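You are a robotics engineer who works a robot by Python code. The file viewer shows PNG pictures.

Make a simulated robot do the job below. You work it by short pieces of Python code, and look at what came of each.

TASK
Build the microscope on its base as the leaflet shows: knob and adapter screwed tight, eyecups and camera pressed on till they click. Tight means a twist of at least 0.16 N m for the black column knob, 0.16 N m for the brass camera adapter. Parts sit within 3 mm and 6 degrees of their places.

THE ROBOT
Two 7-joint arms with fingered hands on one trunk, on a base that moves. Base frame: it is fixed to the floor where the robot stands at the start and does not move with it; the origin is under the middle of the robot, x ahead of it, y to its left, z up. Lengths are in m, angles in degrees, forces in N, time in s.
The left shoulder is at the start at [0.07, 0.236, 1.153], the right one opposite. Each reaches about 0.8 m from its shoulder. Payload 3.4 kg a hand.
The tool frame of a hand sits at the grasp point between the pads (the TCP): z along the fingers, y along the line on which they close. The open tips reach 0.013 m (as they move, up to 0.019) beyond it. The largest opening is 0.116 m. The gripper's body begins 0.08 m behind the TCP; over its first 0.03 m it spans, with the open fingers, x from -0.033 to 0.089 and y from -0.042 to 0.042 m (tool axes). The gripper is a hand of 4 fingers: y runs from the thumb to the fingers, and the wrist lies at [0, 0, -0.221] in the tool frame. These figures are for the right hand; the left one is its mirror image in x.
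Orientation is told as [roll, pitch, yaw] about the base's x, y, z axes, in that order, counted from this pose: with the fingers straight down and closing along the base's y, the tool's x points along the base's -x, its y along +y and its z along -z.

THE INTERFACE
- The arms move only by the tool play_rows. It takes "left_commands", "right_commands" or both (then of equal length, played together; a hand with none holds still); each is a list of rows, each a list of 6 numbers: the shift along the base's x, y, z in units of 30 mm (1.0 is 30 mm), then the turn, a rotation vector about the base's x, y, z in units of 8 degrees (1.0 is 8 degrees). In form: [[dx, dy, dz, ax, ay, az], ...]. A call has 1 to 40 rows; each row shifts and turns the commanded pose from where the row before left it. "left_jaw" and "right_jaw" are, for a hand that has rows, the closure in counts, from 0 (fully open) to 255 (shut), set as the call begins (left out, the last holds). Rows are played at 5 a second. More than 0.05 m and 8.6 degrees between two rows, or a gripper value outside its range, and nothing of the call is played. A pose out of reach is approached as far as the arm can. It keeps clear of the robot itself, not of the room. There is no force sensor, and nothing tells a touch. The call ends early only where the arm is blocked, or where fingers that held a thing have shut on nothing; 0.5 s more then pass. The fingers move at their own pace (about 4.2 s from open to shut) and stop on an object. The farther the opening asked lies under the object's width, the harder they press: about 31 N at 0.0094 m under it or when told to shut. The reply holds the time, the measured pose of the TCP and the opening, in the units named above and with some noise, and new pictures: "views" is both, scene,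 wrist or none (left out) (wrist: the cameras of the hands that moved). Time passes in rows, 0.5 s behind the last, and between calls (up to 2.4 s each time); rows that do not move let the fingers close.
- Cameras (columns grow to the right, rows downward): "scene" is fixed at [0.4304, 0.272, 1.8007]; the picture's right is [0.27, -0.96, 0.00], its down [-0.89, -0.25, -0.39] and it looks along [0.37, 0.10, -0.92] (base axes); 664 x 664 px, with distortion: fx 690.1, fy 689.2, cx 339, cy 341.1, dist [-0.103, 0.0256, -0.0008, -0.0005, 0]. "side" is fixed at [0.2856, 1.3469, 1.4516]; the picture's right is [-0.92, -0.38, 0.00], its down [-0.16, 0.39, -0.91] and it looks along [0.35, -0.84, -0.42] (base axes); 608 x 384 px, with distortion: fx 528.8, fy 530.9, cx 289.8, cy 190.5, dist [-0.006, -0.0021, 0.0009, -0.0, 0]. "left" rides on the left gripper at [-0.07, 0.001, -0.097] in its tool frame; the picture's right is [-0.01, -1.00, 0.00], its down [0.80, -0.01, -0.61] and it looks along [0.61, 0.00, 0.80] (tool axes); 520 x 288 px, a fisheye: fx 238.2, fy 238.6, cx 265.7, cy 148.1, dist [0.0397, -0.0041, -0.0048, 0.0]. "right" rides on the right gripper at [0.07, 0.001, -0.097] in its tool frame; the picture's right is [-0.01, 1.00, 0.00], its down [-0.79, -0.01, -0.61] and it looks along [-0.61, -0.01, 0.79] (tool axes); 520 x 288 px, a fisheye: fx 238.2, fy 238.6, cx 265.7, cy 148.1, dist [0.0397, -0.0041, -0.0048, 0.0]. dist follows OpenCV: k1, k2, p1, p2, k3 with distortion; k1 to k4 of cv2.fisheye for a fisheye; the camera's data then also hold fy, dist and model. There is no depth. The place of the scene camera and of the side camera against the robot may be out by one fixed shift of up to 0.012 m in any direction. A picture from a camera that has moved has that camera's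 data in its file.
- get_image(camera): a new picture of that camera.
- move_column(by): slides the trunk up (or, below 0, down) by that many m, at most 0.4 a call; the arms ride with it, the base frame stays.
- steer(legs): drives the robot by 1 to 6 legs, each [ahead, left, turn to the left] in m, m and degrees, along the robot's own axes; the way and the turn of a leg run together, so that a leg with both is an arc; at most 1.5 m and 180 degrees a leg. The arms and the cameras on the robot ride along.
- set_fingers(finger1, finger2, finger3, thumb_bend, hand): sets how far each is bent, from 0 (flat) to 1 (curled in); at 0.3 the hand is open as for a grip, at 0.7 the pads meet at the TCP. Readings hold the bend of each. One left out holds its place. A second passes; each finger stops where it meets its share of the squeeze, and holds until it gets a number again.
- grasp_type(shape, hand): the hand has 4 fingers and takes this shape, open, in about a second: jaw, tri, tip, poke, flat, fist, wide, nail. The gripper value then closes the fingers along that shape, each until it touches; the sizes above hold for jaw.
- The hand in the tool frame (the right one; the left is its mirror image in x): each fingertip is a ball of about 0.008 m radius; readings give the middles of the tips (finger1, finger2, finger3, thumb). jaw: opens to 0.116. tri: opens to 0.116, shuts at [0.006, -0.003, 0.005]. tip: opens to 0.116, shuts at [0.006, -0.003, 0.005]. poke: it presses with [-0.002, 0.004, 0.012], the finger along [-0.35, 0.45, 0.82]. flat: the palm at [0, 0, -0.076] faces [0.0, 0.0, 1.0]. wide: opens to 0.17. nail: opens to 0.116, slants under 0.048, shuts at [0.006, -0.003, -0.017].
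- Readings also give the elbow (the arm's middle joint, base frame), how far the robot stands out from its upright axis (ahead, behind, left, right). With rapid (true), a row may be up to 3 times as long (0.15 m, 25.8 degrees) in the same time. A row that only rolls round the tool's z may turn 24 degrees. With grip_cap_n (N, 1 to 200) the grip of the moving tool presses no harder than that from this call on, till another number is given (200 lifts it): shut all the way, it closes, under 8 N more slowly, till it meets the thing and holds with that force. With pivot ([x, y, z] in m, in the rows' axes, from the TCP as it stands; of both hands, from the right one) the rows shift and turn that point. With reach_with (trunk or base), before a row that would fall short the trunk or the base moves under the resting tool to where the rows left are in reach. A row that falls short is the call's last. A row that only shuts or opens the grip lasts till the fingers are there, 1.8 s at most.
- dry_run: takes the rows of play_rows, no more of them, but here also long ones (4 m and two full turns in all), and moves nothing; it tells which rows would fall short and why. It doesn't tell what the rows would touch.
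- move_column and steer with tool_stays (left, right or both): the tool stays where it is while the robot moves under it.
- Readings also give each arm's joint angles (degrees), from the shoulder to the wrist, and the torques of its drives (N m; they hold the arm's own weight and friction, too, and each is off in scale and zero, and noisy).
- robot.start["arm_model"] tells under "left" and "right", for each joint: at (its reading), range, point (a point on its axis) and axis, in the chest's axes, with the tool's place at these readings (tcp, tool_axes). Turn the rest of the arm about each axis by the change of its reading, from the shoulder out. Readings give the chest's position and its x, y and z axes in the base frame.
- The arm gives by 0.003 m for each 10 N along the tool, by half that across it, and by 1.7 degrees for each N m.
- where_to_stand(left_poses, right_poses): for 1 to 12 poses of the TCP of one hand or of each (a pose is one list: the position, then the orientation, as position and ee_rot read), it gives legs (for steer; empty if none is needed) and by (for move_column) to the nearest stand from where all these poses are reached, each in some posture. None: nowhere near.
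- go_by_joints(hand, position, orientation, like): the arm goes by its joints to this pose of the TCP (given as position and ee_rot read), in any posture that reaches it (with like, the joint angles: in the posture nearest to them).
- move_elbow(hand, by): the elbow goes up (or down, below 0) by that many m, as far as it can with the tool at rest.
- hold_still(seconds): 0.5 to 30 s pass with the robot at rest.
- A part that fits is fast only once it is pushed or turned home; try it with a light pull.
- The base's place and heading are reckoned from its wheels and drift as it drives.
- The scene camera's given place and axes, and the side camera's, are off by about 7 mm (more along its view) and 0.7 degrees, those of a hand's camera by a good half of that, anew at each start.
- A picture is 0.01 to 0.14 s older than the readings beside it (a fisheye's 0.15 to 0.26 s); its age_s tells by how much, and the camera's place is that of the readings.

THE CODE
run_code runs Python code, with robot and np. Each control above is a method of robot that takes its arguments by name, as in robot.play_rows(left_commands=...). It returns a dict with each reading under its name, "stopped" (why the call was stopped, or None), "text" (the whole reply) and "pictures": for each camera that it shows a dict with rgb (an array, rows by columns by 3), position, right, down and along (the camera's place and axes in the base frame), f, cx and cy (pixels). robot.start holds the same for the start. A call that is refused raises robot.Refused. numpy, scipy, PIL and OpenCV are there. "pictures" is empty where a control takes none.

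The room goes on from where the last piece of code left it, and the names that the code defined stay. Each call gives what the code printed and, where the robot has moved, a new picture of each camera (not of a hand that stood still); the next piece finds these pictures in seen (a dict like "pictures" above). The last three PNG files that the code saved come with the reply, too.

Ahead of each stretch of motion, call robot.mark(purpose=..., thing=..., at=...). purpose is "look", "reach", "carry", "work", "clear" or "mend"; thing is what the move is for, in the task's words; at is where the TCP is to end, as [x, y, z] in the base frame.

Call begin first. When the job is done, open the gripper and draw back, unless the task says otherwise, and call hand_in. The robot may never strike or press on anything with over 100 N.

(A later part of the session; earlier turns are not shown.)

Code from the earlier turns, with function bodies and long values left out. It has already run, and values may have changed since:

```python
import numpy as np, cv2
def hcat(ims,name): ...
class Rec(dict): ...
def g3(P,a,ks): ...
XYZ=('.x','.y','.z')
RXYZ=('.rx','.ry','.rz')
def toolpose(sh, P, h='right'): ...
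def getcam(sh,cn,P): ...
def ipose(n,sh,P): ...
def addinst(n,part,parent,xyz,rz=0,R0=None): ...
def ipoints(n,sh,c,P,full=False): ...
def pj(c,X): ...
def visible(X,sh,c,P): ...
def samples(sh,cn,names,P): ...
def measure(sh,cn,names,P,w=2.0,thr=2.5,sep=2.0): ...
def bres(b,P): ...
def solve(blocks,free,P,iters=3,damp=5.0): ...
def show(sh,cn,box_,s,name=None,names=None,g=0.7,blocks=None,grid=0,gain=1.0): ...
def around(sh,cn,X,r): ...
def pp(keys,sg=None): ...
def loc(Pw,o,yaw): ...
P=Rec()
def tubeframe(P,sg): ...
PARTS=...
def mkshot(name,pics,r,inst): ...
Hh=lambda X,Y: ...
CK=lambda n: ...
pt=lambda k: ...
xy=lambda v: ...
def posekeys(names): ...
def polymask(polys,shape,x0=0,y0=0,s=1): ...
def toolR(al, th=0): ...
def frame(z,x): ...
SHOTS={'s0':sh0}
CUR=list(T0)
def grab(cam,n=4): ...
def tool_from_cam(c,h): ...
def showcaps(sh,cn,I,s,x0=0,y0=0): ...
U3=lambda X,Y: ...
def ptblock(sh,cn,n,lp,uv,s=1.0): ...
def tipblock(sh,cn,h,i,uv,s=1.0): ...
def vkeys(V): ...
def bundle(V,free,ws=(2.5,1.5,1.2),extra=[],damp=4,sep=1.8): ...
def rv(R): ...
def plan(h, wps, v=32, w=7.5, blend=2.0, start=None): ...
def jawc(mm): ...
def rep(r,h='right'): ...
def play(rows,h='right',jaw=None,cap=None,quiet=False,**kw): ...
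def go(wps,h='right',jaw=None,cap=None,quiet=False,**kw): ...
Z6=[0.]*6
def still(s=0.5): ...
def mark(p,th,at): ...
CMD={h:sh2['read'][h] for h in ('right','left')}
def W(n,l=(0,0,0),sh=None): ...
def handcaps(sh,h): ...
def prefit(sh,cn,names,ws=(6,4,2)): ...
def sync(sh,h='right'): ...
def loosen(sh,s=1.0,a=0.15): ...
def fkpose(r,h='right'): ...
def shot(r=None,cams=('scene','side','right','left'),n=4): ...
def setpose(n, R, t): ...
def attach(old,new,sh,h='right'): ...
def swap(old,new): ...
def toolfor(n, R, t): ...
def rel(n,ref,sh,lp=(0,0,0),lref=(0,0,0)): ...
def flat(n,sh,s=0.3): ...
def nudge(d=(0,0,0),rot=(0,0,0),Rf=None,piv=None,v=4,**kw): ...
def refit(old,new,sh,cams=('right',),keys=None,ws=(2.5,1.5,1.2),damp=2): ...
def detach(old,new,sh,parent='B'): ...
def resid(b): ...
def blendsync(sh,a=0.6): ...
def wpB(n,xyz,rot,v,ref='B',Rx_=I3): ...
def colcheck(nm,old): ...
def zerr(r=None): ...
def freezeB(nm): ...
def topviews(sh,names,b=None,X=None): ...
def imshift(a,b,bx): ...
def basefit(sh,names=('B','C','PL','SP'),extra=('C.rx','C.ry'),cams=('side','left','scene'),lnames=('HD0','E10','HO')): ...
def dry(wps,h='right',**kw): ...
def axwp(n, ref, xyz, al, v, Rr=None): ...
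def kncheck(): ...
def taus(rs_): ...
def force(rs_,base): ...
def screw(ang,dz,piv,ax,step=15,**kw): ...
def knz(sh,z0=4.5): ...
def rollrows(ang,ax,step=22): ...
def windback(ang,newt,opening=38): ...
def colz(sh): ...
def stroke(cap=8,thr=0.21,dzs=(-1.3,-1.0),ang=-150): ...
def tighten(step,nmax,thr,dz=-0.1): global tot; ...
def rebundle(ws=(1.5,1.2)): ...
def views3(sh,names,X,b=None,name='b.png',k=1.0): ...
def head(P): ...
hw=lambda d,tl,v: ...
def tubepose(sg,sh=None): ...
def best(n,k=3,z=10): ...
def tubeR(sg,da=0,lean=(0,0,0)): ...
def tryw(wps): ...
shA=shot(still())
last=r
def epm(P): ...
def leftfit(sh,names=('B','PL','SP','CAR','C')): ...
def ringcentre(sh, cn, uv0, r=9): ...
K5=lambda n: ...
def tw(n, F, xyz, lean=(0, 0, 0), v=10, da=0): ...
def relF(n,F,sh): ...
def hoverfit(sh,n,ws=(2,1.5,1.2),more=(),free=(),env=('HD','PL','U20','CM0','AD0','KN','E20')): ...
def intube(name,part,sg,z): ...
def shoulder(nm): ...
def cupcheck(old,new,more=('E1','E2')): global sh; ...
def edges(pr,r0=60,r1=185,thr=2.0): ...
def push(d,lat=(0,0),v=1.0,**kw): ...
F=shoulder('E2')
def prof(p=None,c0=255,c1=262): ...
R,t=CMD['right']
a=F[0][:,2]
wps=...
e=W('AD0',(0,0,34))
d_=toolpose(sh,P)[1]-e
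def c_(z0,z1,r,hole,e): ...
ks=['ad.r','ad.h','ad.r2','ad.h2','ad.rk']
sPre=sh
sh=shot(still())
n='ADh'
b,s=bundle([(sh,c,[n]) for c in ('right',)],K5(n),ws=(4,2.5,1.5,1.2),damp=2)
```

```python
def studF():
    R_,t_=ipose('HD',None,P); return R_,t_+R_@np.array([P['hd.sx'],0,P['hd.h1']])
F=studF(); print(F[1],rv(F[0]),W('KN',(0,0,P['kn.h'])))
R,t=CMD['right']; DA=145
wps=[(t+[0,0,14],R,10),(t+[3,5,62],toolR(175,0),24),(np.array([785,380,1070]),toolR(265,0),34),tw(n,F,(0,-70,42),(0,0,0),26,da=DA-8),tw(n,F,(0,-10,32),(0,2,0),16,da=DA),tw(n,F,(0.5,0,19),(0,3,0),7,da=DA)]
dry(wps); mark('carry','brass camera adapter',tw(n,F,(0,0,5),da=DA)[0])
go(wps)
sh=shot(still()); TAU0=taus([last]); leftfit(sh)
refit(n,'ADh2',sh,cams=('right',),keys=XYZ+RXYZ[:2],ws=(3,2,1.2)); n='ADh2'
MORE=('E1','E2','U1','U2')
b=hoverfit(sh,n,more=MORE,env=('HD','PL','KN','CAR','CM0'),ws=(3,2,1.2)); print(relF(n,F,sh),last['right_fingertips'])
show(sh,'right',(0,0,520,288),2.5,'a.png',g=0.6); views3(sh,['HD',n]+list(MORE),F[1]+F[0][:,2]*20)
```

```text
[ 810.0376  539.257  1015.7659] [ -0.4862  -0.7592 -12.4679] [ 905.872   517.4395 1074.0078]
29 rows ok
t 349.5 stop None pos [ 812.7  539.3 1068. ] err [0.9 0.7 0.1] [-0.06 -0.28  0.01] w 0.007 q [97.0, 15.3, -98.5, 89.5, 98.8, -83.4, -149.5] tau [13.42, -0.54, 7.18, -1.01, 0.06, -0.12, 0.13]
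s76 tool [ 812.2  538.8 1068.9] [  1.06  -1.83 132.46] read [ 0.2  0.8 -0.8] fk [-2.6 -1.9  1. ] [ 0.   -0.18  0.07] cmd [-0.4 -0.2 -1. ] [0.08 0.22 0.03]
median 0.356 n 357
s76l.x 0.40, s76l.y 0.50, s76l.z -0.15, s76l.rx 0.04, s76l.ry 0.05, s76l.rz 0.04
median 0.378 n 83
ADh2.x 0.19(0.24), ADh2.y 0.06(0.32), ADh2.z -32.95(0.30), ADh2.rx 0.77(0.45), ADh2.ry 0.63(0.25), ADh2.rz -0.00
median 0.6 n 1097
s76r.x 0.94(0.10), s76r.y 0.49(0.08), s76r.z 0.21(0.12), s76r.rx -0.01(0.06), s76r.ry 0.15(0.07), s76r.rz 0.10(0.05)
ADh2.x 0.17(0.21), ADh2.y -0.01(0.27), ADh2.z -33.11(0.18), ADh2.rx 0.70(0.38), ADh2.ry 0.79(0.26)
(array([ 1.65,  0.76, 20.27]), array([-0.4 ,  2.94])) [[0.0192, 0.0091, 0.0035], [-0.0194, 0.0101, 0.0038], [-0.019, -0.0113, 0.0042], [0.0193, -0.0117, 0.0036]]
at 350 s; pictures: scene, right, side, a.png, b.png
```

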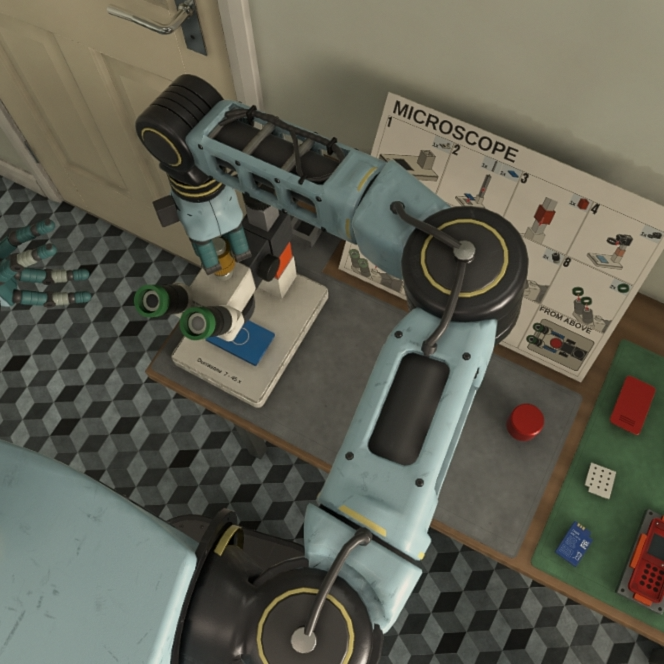

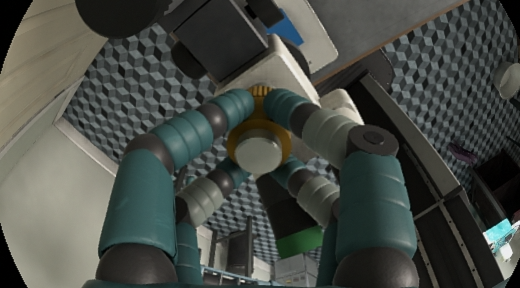

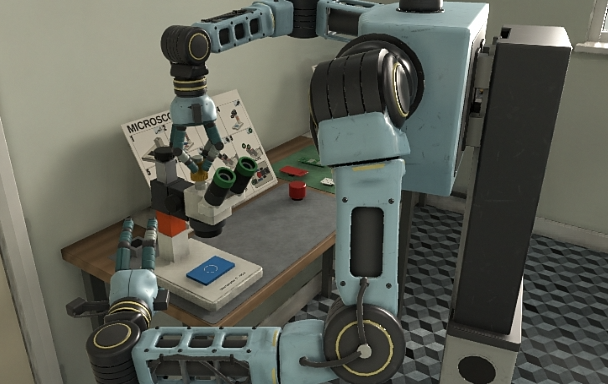

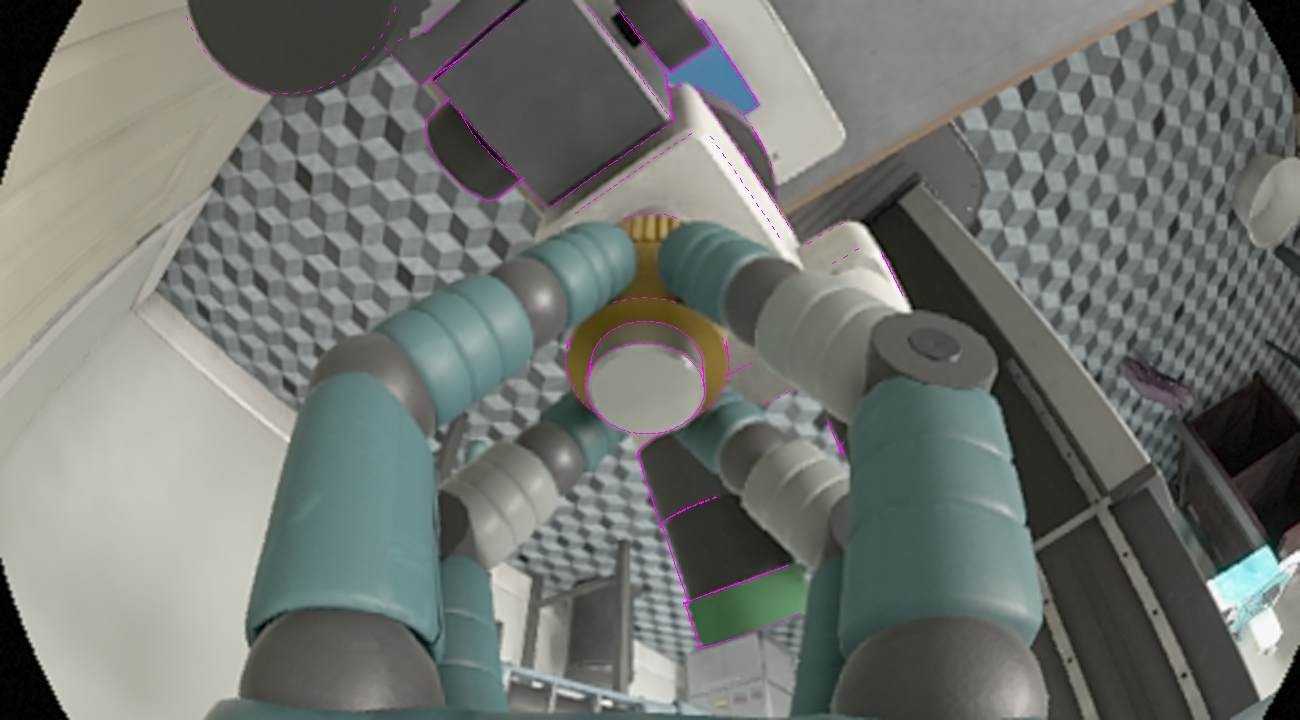

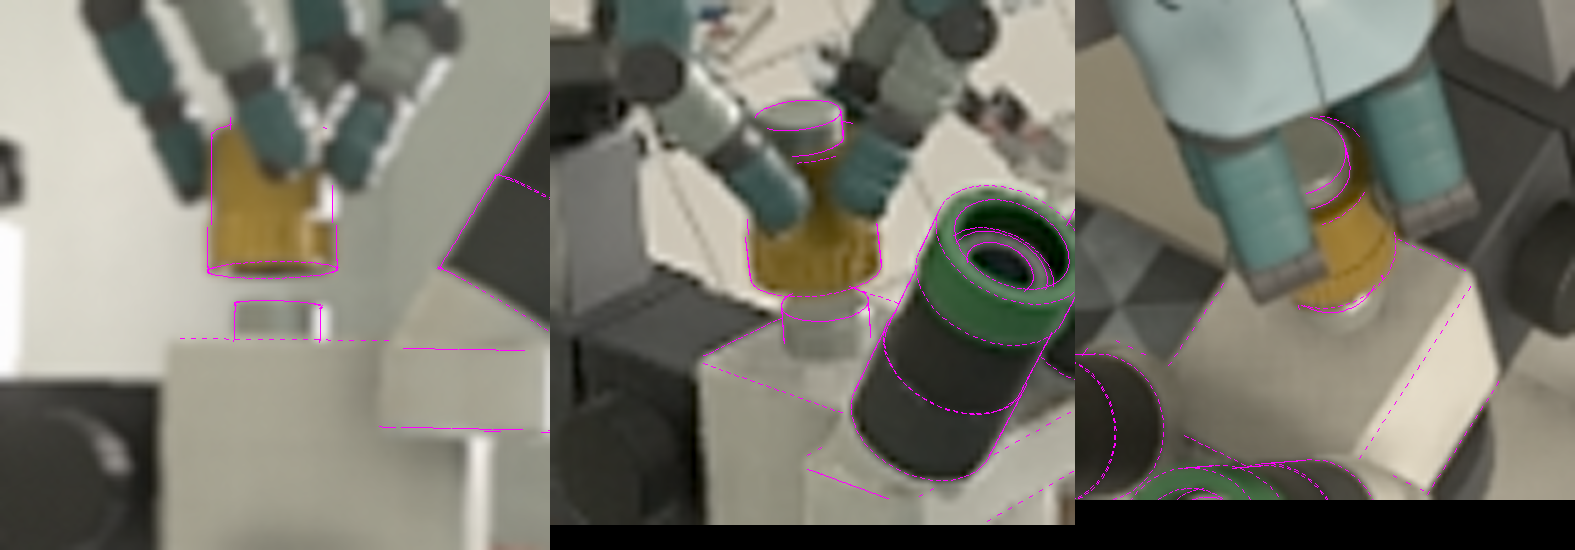

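```python
blendsync(sh,0.7)
w_=lambda xyz,l,v: tw(n,F,xyz,(0,l,0),v,da=DA)
wps=[w_((0.5,0,14),3,3),w_((0.5,0,10.8),3,1.5),w_((-0.2,0,9),1.5,1.2),w_((0,0,6),0,1.2)]
go(wps,blend=1.0)
def adcheck(old,new,pic=True):
    global sh
    sh=shot(still()); leftfit(sh); f_=force([last],TAU0); print('F',(F[0].T@f_[:3]).round(1),last['right_fingertips'],last['right_width'])
    refit(old,new,sh,cams=('right',),keys=XYZ+RXYZ[:2],ws=(3,2,1.2))
    b=hoverfit(sh,new,more=MORE,env=('HD','PL','KN','CAR','CM0'),ws=(3,2,1.2)); print('REL',relF(new,F,sh),'true-cmd',(F[0].T@(toolpose(sh,P)[1]-CMD['right'][1])).round(2))
    if pic: hcat([show(sh,'right',(200,60,320,190),6,g=0.55)],'a.png'); views3(sh,['HD',new]+list(MORE),F[1]+F[0][:,2]*20)
    return new
n=adcheck(n,'ADh3')
```

```text
t 352.6 stop None pos [ 808.8  538.9 1054. ] err [-1.  -0.  -0.9] [-0.19  0.14 -0.14] w 0.0069 q [96.4, 15.8, -99.8, 92.6, 95.2, -81.3, -146.7] tau [12.79, -0.01, 6.81, -1.76, -0.22, -0.27, 0.08]
s77 tool [ 808.9  539.4 1054.6] [ -0.57   0.21 132.41] read [-0.2 -0.5 -0.5] fk [-1.6 -3.3  1.8] [ 0.05 -0.19  0.09] cmd [ 1.  -0.4  0.2] [ 0.14 -0.22  0.13]
median 0.366 n 358
s77l.x 0.36, s77l.y 0.59, s77l.z -0.13, s77l.rx 0.04, s77l.ry 0.05, s77l.rz 0.04
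F [-1.3  1.   0.3] [[0.0192, 0.0091, 0.0035], [-0.0188, 0.0101, 0.0047], [-0.019, -0.0113, 0.0042], [0.0193, -0.0117, 0.0036]] 0.0068
median 0.43 n 84
ADh3.x 0.46(0.24), ADh3.y -0.20(0.33), ADh3.z -33.10(0.29), ADh3.rx 0.29(0.47), ADh3.ry 0.19(0.25), ADh3.rz -0.00
median 0.533 n 1069
s77r.x 1.04(0.08), s77r.y 0.01(0.06), s77r.z 0.72(0.08), s77r.rx -0.11(0.06), s77r.ry 0.10(0.07), s77r.rz 0.11(0.04)
ADh3.x 0.33(0.20), ADh3.y -0.16(0.28), ADh3.z -32.99(0.18), ADh3.rx 0.32(0.40), ADh3.ry 0.26(0.24)
REL (array([-0.23,  0.45,  6.61]), array([0.24, 0.61])) true-cmd [-0.    0.44  0.48]
at 353 s; pictures: scene, right, side, a.png, b.png
```

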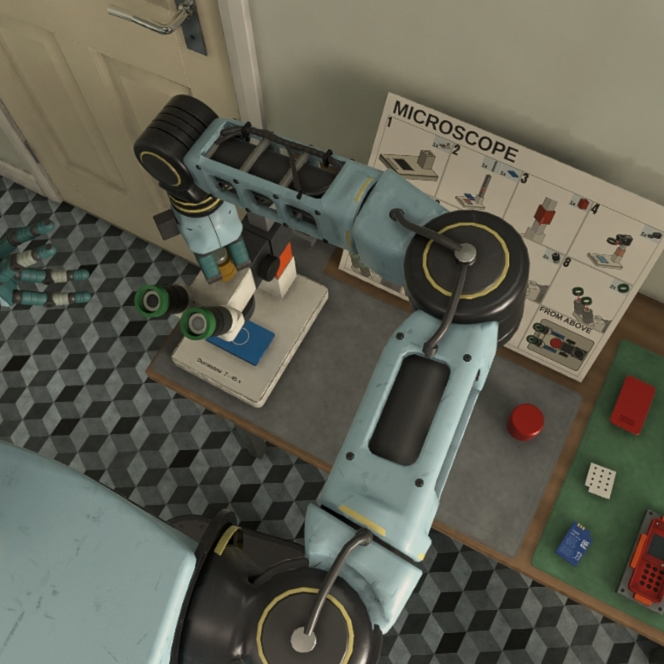

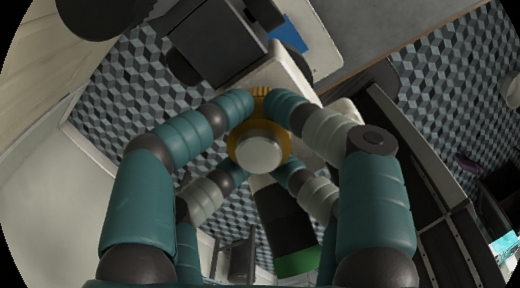

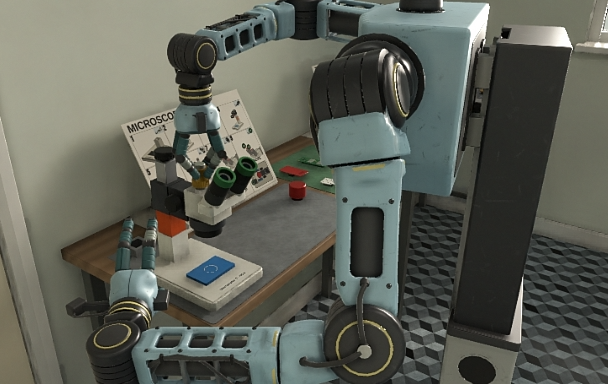

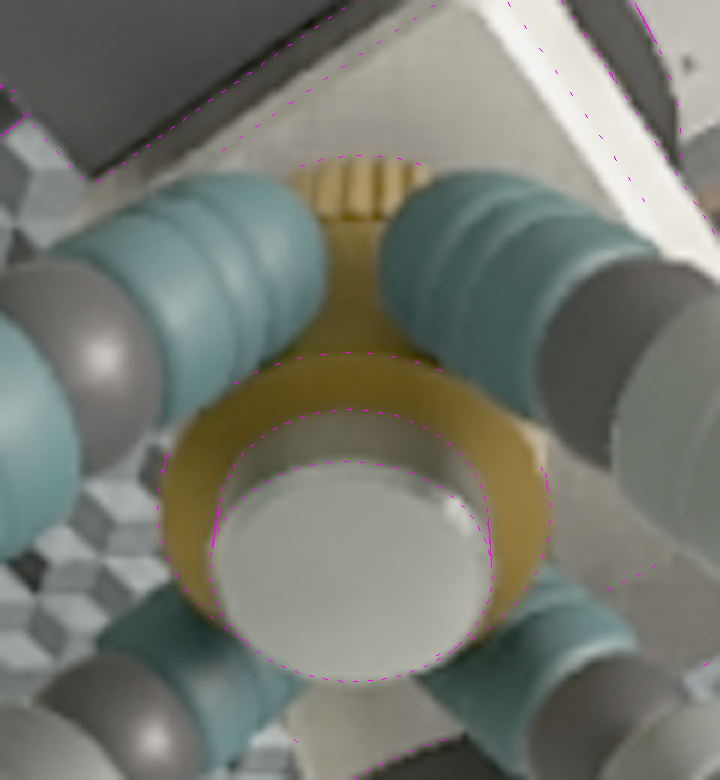

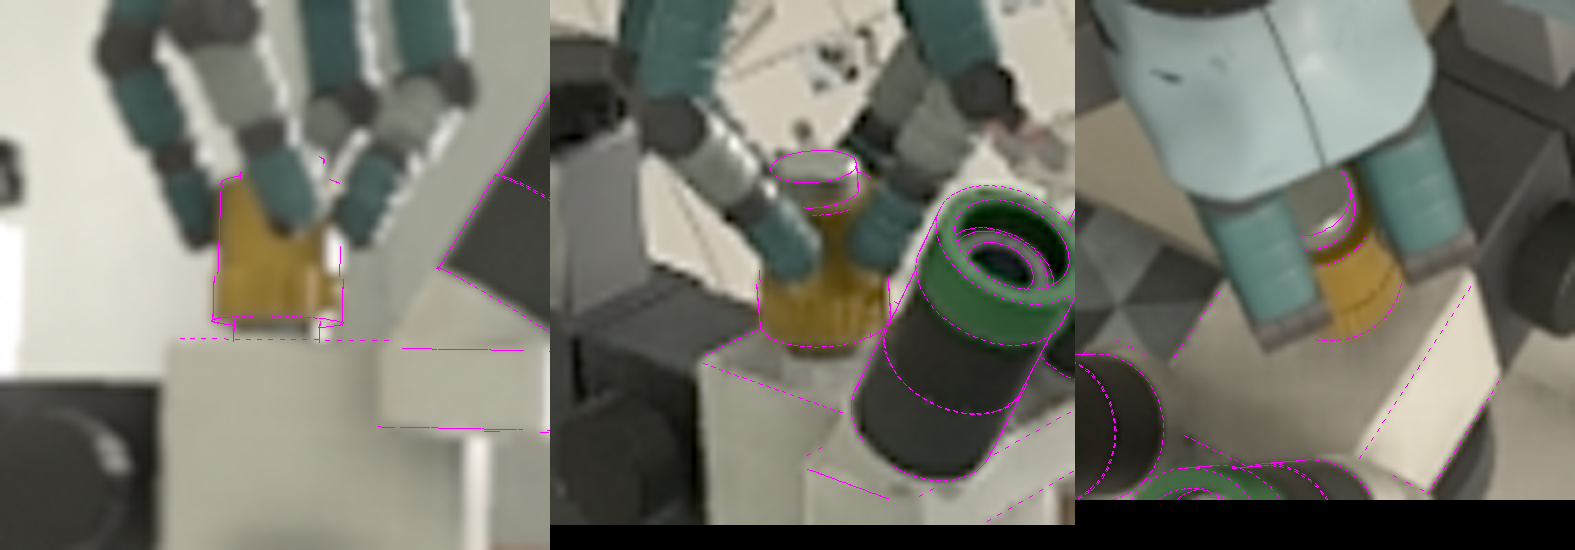

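```python
TAU0=taus([SHOTS['s77']['r']]); mark('work','brass camera adapter',tw(n,F,(0,0,0),da=DA)[0])
def push(d,lat=(0,0),v=1.0,**kw):
    R,t=CMD['right']; go([(t+F[0]@np.array([lat[0],lat[1],-d]),R,v)],blend=1.0,quiet=True,**kw); f_=F[0].T@force([last],TAU0)[:3]
    print('push',d,'F',f_.round(1),'pos',(F[0].T@(np.array(last['right_position'])*1000-F[1])).round(1),'cmd',(F[0].T@(CMD['right'][1]-F[1])).round(1),'w',last['right_width'],last['stopped']); return f_
push(3.0,(0,-0.2))
n=adcheck(n,'ADh4')
```

```text
push 3.0 F [1.9 0.6 1.7] pos [-1.3 -0.3 35.9] cmd [ 0.4 -0.8 36.1] w 0.0071 None
s78 tool [ 809.   539.1 1051.5] [ -0.56   0.34 132.41] read [-0.7  0.5  0.1] fk [-1.7 -1.1  1.5] [ 0.17 -0.11 -0.01] cmd [ 0.8 -0.4  0.4] [ 0.25 -0.15  0.13]
median 0.362 n 360
s78l.x 0.32, s78l.y 0.56, s78l.z -0.14, s78l.rx 0.04, s78l.ry 0.04, s78l.rz 0.04
F [-0.  -1.1  2.4] [[0.0192, 0.0091, 0.0035], [-0.0182, 0.0096, 0.0036], [-0.019, -0.0113, 0.0042], [0.0191, -0.0096, 0.0037]] 0.007
median 0.439 n 83
ADh4.x 0.18(0.24), ADh4.y -0.25(0.34), ADh4.z -33.00(0.28), ADh4.rx 0.13(0.49), ADh4.ry 0.80(0.25), ADh4.rz -0.00
median 0.556 n 1051
s78r.x 0.59(0.08), s78r.y 0.53(0.06), s78r.z 1.04(0.08), s78r.rx -0.01(0.06), s78r.ry 0.10(0.07), s78r.rz 0.15(0.04)
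ADh4.x 0.22(0.20), ADh4.y -0.34(0.28), ADh4.z -33.03(0.18), ADh4.rx 0.02(0.41), ADh4.ry 0.78(0.24)
REL (array([-0.45,  0.77,  3.74]), array([ 0.33, -0.06])) true-cmd [-0.43  0.83  0.65]
at 355 s; pictures: scene, side, a.png, b.png
```

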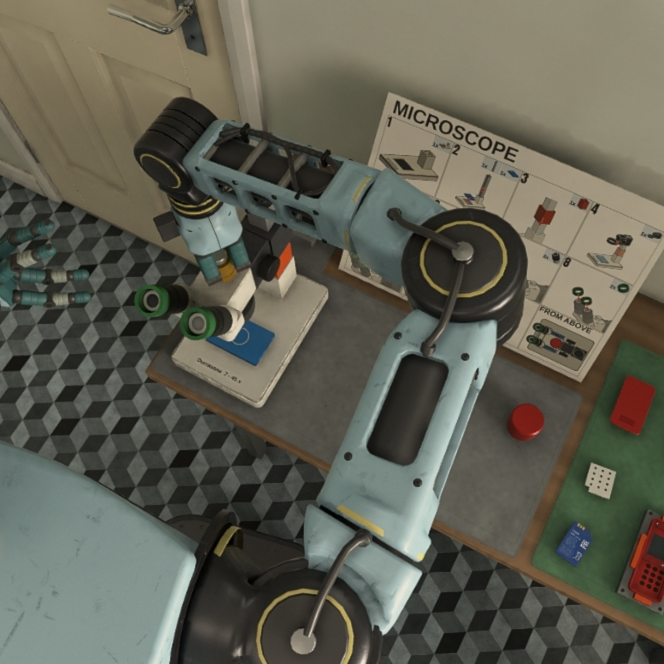

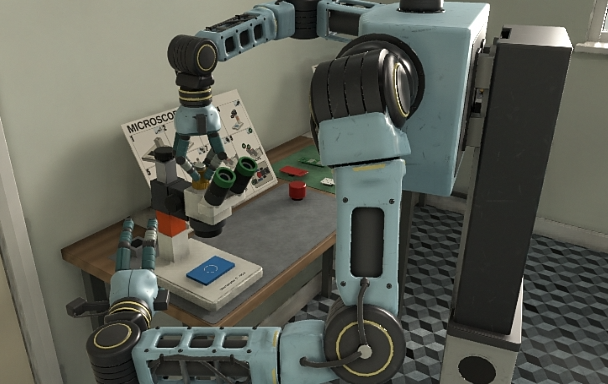

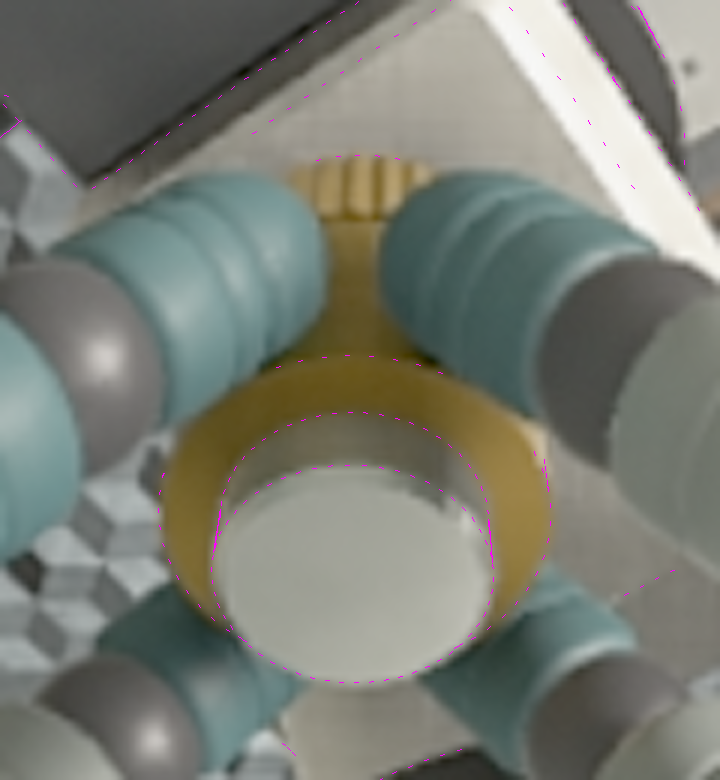

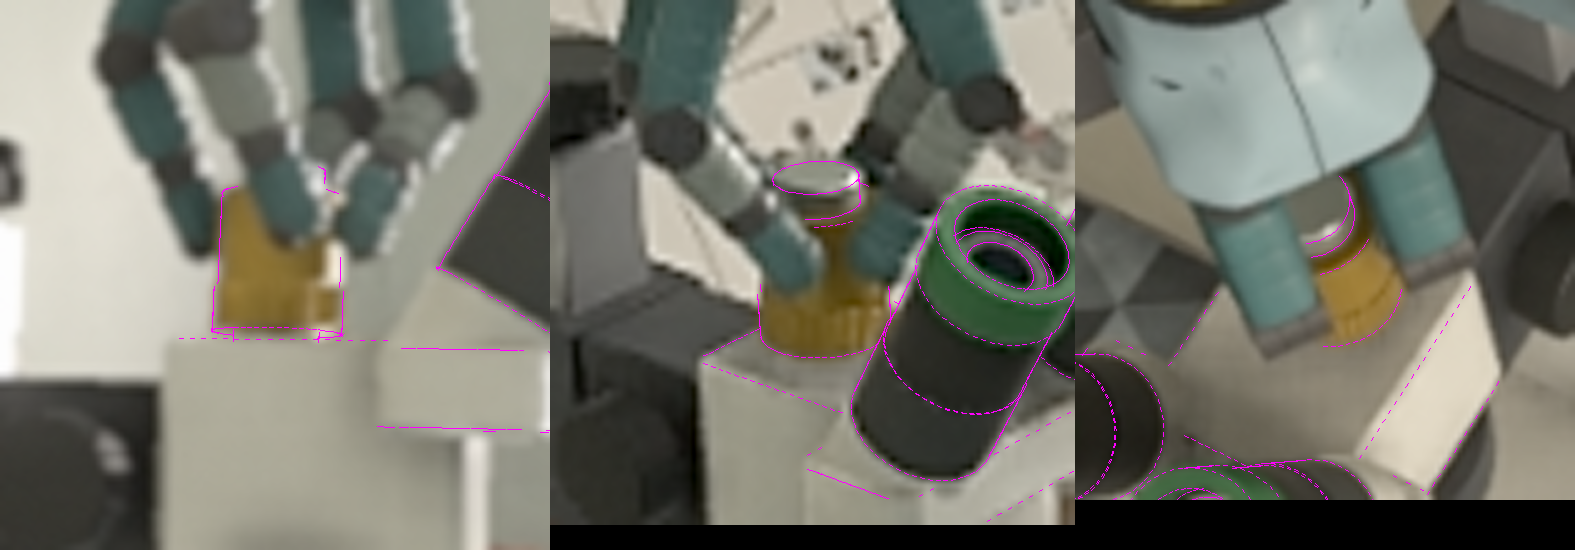

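```python
AX=F[0][:,2]; tot=0
def headyaw(sh):
    b,s=bundle([(sh,c,['U1','U2','E1','E2']) for c in ('side','scene')],['HD.rz'],ws=(4,2,1.2),damp=3.0); print('HD.rz',round(P['HD.rz'],2))
def turn(ang,dz,step=15):
    global tot
    r1=screw(-ang,-dz,CMD['right'][1],AX,step=step,quiet=True); tot+=ang; tq=r1['right_joint torques']
    print(tot,'J7',r1['right_joint angles'][6],'tq',tq[4:],'F',(F[0].T@force([r1],TAU0)[:3]).round(1),'pos',(F[0].T@(np.array(r1['right_position'])*1000-F[1])).round(1),'cmd',(F[0].T@(CMD['right'][1]-F[1])).round(1),'w',r1['right_width'],r1['stopped']); return tq[6]
q_=turn(100,1.1)
if q_<0.2: q_=turn(60,0.4)
n=adcheck(n,'ADh5'); headyaw(sh)
```

```text
100 J7 -45.7 tq [-0.52, -0.8, 0.09] F [-2.   1.6  4.4] pos [-1.1  0.7 35. ] cmd [ 0.4 -0.8 35. ] w 0.0073 None
160 J7 13.1 tq [-0.38, -0.54, 0.15] F [-1.8  1.9  4.8] pos [-0.7  1.3 34.8] cmd [ 0.4 -0.8 34.6] w 0.0072 None
s79 tool [ 809.   539.8 1051.4] [ -0.9   -1.35 -27.48] read [ 0.2  1.1 -0.9] fk [-2.5 -0.8  1. ] [ 0.21 -0.1  -0.06] cmd [ 0.9 -1.1 -1.1] [-0.05 -0.15  0.02]
median 0.352 n 360
s79l.x 0.29, s79l.y 0.60, s79l.z -0.02, s79l.rx 0.03, s79l.ry 0.06, s79l.rz 0.03
F [-1.2  1.8  4.6] [[0.0192, 0.0091, 0.0035], [-0.0182, 0.0096, 0.0036], [-0.019, -0.0113, 0.0042], [0.0191, -0.0096, 0.0037]] 0.0072
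median 0.277 n 79
ADh5.x -0.03(0.24), ADh5.y 0.41(0.35), ADh5.z -32.46(0.27), ADh5.rx 1.12(0.49), ADh5.ry 0.73(0.24), ADh5.rz -0.00
median 0.542 n 998
s79r.x -0.36(0.03), s79r.y -0.35(0.06), s79r.z 0.24(0.06), s79r.rx 0.07(0.03), s79r.ry 0.06(0.04), s79r.rz 0.06(0.03)
ADh5.x 0.07(0.20), ADh5.y 0.49(0.30), ADh5.z -32.56(0.21), ADh5.rx 1.27(0.42), ADh5.ry 0.68(0.23)
REL (array([-0.54, -0.21,  3.37]), array([0.64, 0.1 ])) true-cmd [-1.35  0.5   1.33]
median 0.576 n 254
HD.rz 0.99
at 360 s; pictures: scene, right, side, a.png, b.png
```

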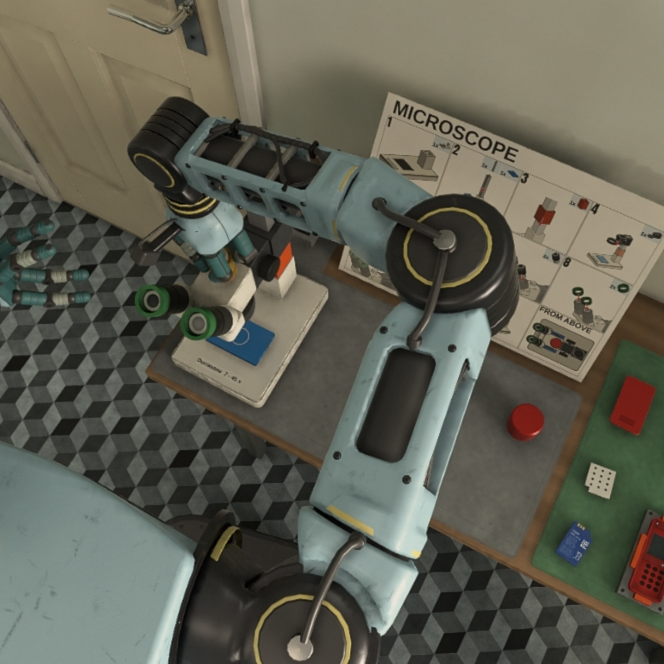

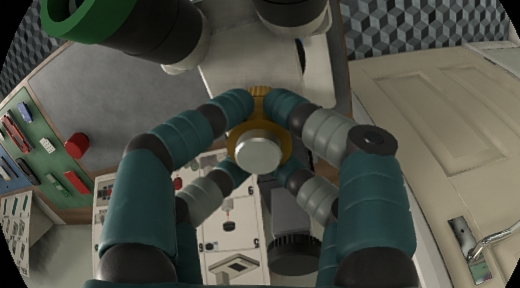

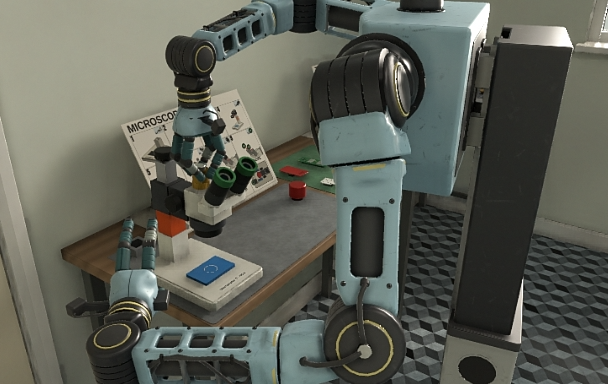

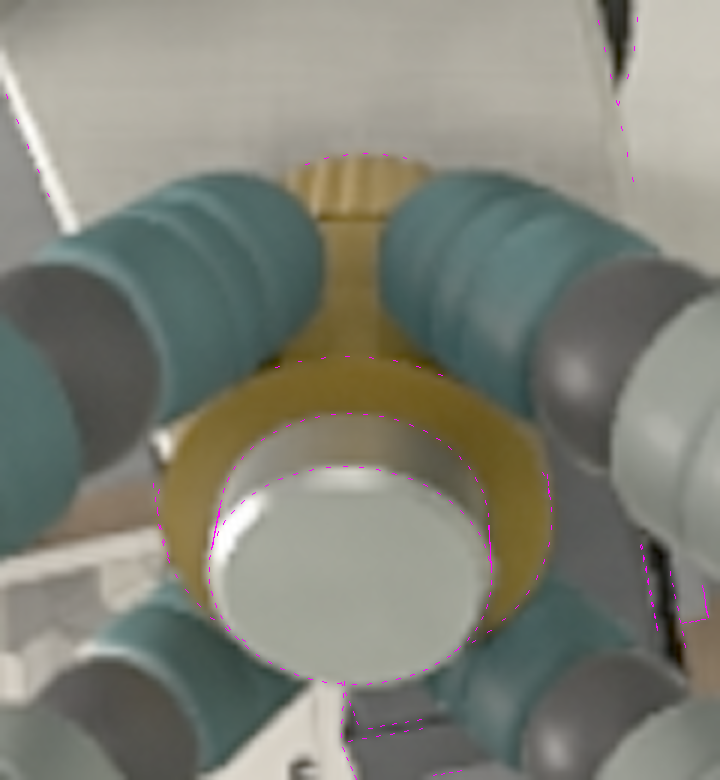

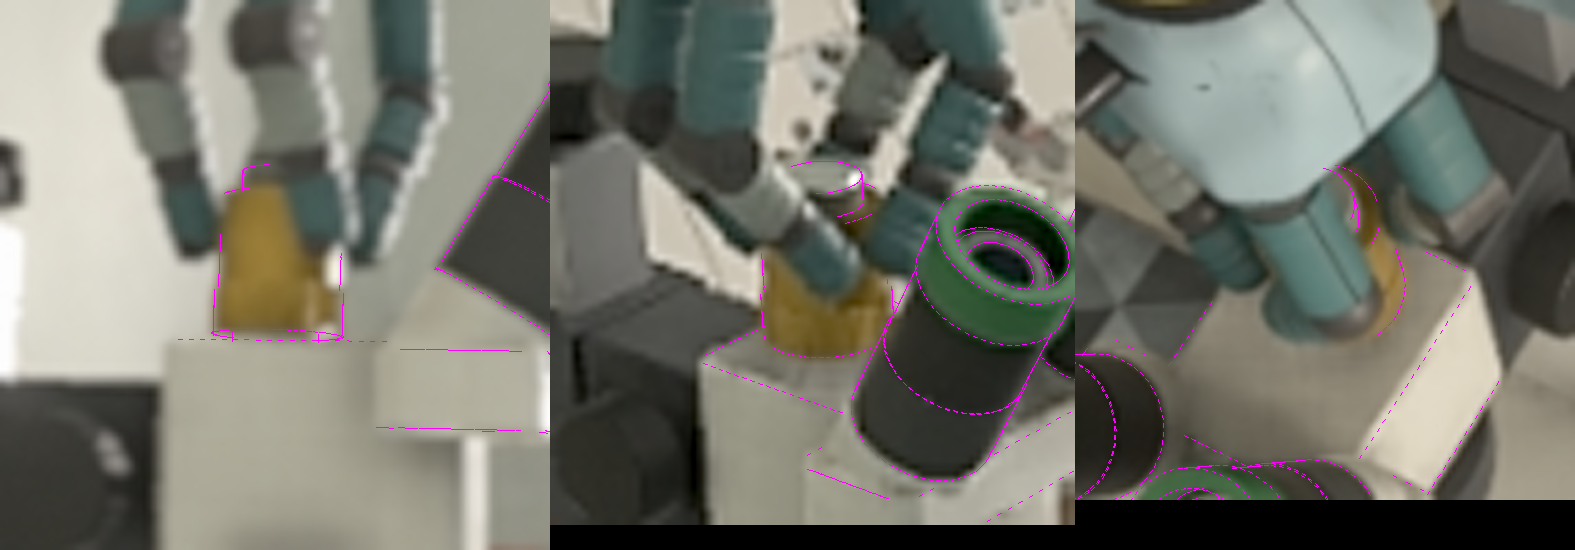

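```python
q_=turn(140,0.4)
n=adcheck(n,'ADh6',pic=False); headyaw(sh)
zad=relF(n,F,sh)[0][2]
addinst('AD','ad','HD',(P['hd.sx'],0,P['hd.h1']+zad)); swap(n,'AD')
def adfree():
    # with open fingers: measure the adapter's height and the hand's offset from its axis
    global sh
    sh=shot(last); leftfit(sh)
    b,s=bundle([(sh,'right',['HD','PL','KN','CAR','AD']+list(MORE)),(sh,'left',['HD','CAR','SP','C','AD']+list(MORE)),(sh,'side',['HD','AD']+list(MORE)),(sh,'scene',['AD']+list(MORE))],CK(sh['name']+'r')+CK(sh['name']+'l')+['AD.x','AD.y','AD.z','HD.rz'],ws=(3,2,1.2),damp=1.0)
    Ra,ta=ipose('AD',sh,P); Rt,tt=toolpose(sh,P); o=Ra.T@(tt-ta)
    print('gap',round(P['AD.z']-P['hd.h1'],2),'xy',round(P['AD.x'],2),round(P['AD.y'],2),'HD.rz',round(P['HD.rz'],2),'TCP in AD',o.round(2),'tool z',(Ra.T@Rt[:,2]).round(3),'true-cmd',(F[0].T@(tt-CMD['right'][1])).round(2))
    hcat([show(sh,'right',(170,40,350,200),5,g=0.55)],'a.png'); views3(sh,['HD','AD']+list(MORE),F[1]+F[0][:,2]*20); return o
if q_<0.2:
    windback(-300,CMD['right'][1]+F[0]@np.array([-0.5,0.6,-1.5]),opening=24); print(last['right_joint angles'],last['right_width'],last['stopped'])
    o=adfree()
```

```text
300 J7 150.5 tq [0.29, -0.33, 0.11] F [0.2 1.  3.6] pos [-1.  -1.1 34.1] cmd [ 0.4 -0.8 34.2] w 0.0077 None
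s80 tool [ 809.1  538.5 1050. ] [   0.13   -0.01 -167.41] read [-0.7  0.2 -0.1] fk [-1.9 -1.8  1.2] [ 0.03 -0.11  0.01] cmd [ 0.7  0.2 -0. ] [ 0.11  0.08 -0.06]
median 0.39 n 356
s80l.x 0.46, s80l.y 0.61, s80l.z -0.17, s80l.rx 0.04, s80l.ry 0.08, s80l.rz 0.05
F [0.1 0.3 3.4] [[0.0192, 0.0091, 0.0035], [-0.0182, 0.0096, 0.0036], [-0.019, -0.0113, 0.0042], [0.0191, -0.0096, 0.0037]] 0.0077
median 0.382 n 84
ADh6.x -0.10(0.29), ADh6.y -0.12(0.32), ADh6.z -32.66(0.27), ADh6.rx 0.33(0.46), ADh6.ry 1.29(0.28), ADh6.rz -0.00
median 0.775 n 1087
s80r.x 0.56(0.07), s80r.y 0.01(0.05), s80r.z 1.60(0.09), s80r.rx 0.29(0.03), s80r.ry 0.24(0.05), s80r.rz 0.18(0.03)
ADh6.x -0.07(0.23), ADh6.y -0.19(0.28), ADh6.z -32.73(0.20), ADh6.rx 0.27(0.40), ADh6.ry 1.32(0.26)
REL (array([-0.45, -0.77,  3.12]), array([0.81, 0.05])) true-cmd [-0.1  -0.25  1.64]
median 0.518 n 258
HD.rz 0.47
[134.7, -11.5, -146.5, 91.5, 158.0, -46.6, 172.8] 0.0259 None
s81 tool [ 809.5  538.8 1050. ] [  0.19  -0.34 144.37] read [-0.9 -0.9 -0.4] fk [-2.2 -1.4  0.8] [ 0.09 -0.19  0.01] cmd [ 0.   0.6 -1.6] [  0.38  -0.24 108.16]
median 0.383 n 356
s81l.x 0.20, s81l.y 0.74, s81l.z -0.12, s81l.rx 0.04, s81l.ry 0.05, s81l.rz 0.03
median 0.672 n 1138
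gap 3.54 xy 11.86 0.19 HD.rz 0.28 TCP in AD [ 0.22 -0.1  32.15] tool z [-0.024  0.005 -1.   ] true-cmd [-0.35  0.26  2.98]
at 366 s; pictures: scene, right, side, a.png, b.png
```

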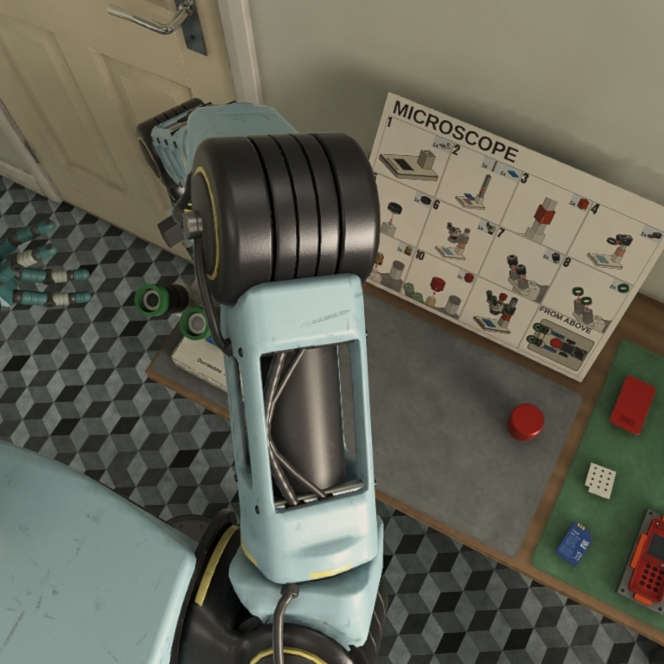

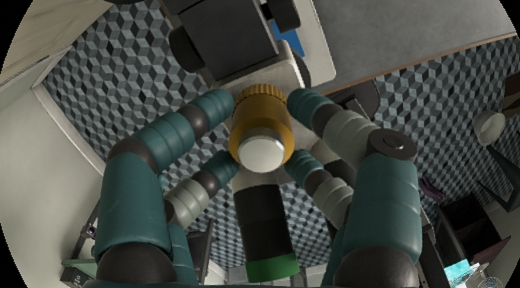

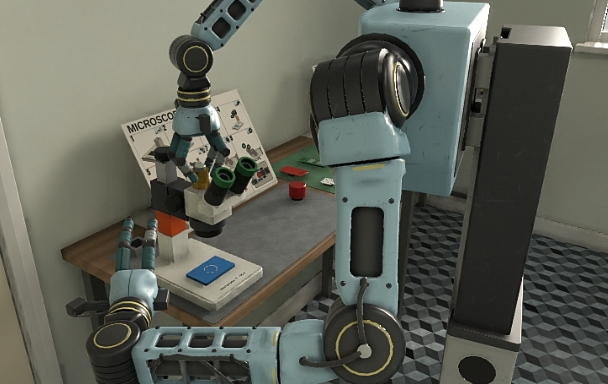

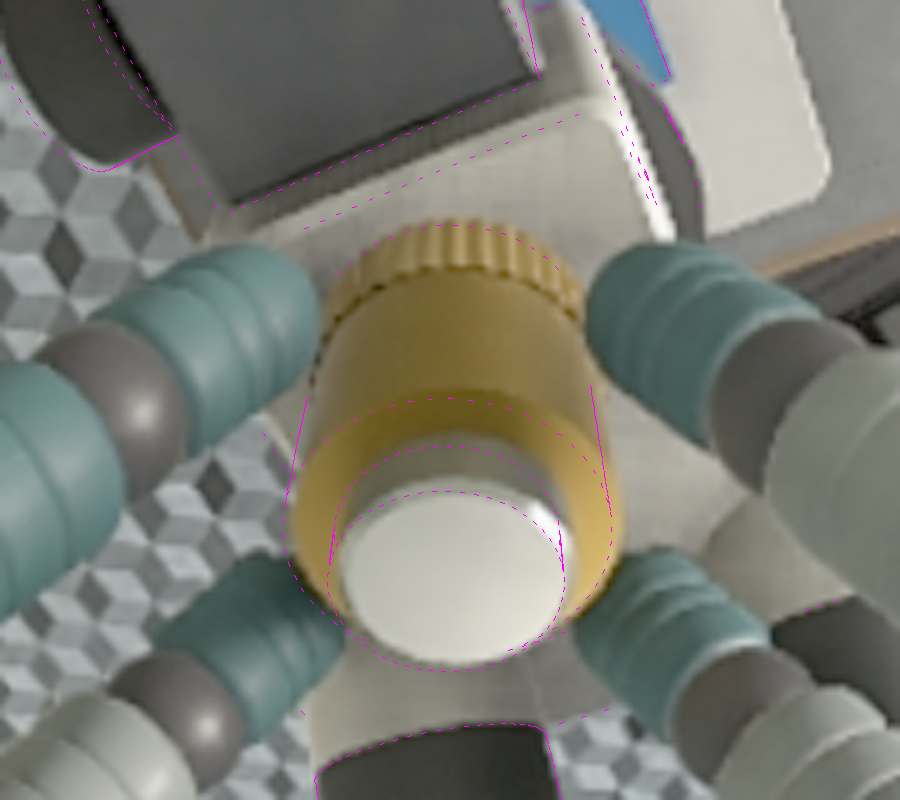

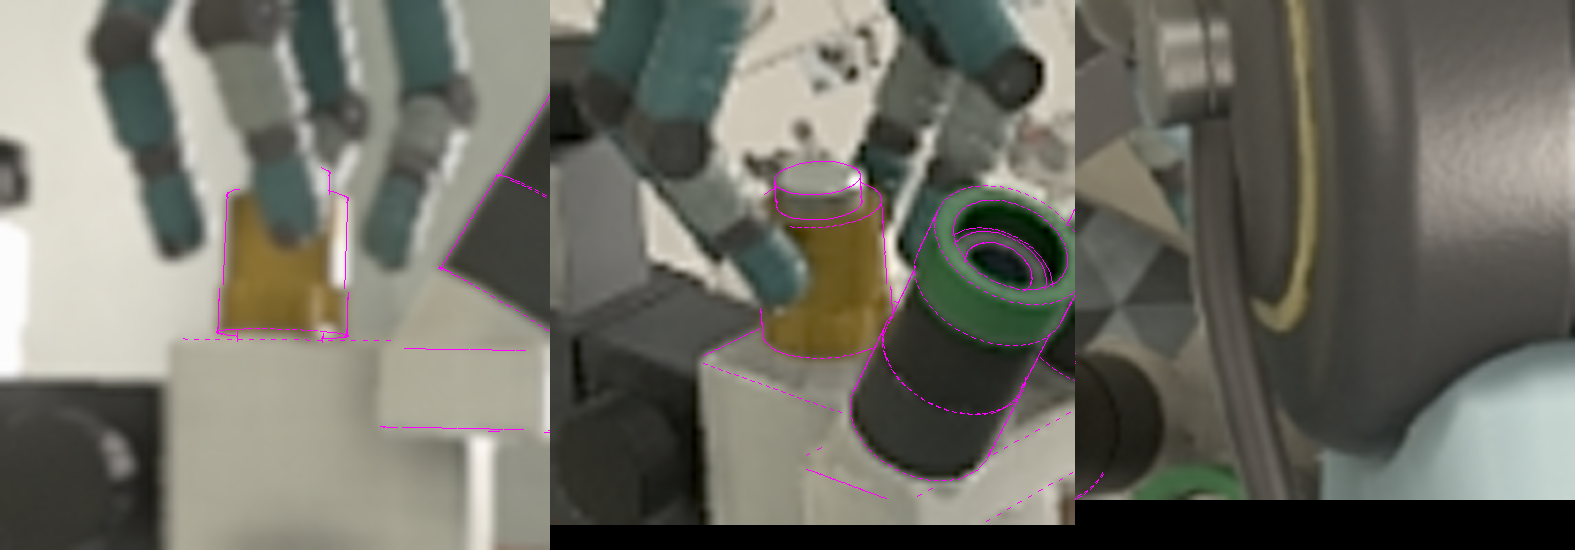

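```python
print(last['text'][:300]); print(last['right_elbow'])
CMD['right']=sh['tool']['right']
R,t=CMD['right']
rows=rollrows(320,-R[:,2]); print(robot.dry_run(right_commands=rows)['text'][:200])
mark('work','brass camera adapter',t)
play(rows,quiet=True); print(last['right_joint angles'],last['right_elbow'],last['right_width'],last['stopped'])
o=adfree()
```

```text
t: 366.0
left_position: [0.7807, 0.7661, 0.9843]
left_ee_rot: [-89.9, 0.0, 28.2]
left_width: 0.1158
left_shape: jaw
left_bend: [0.3, 0.3, 0.3, 0.3]
left_fingertips: [[-0.0194, 0.0655, 0.0047], [0.0189, 0.0665, 0.005], [0.0197, -0.0656, 0.0042], [-0.0191, -0.0653, 0.0044]]
left_joint angles: [-15.9, 
[0.6404, 0.3727, 1.4631]
every row is in reach
right fingertips at the last pose, as now bent (base frame): [[0.794, 0.516, 1.045], [0.784, 0.552, 1.046], [0.824, 0.562, 1.046], [0.833, 0.526, 1.046]]
[101.3, 14.0, -105.9, 91.6, 101.0, -76.8, -119.6] [0.7, 0.2571, 1.3358] 0.0259 None
s82 tool [ 808.7  539.2 1050.3] [  0.3   -0.02 104.28] read [-0.9  0.1 -0.1] fk [-1.6 -1.6  1.4] [ 0.12 -0.21 -0.05] cmd [ 0.8 -0.3 -0.2] [0.1  0.08 0.09]
median 0.38 n 362
s82l.x 0.51, s82l.y 0.52, s82l.z -0.27, s82l.rx 0.04, s82l.ry 0.07, s82l.rz 0.05
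median 0.754 n 1494
gap 3.7 xy 12.17 -1.15 HD.rz 0.32 TCP in AD [-0.01 -0.28 32.41] tool z [-0.018  0.012 -1.   ] true-cmd [-0.41 -0.69  1.85]
at 370 s; pictures: scene, right, side, a.png, b.png
```

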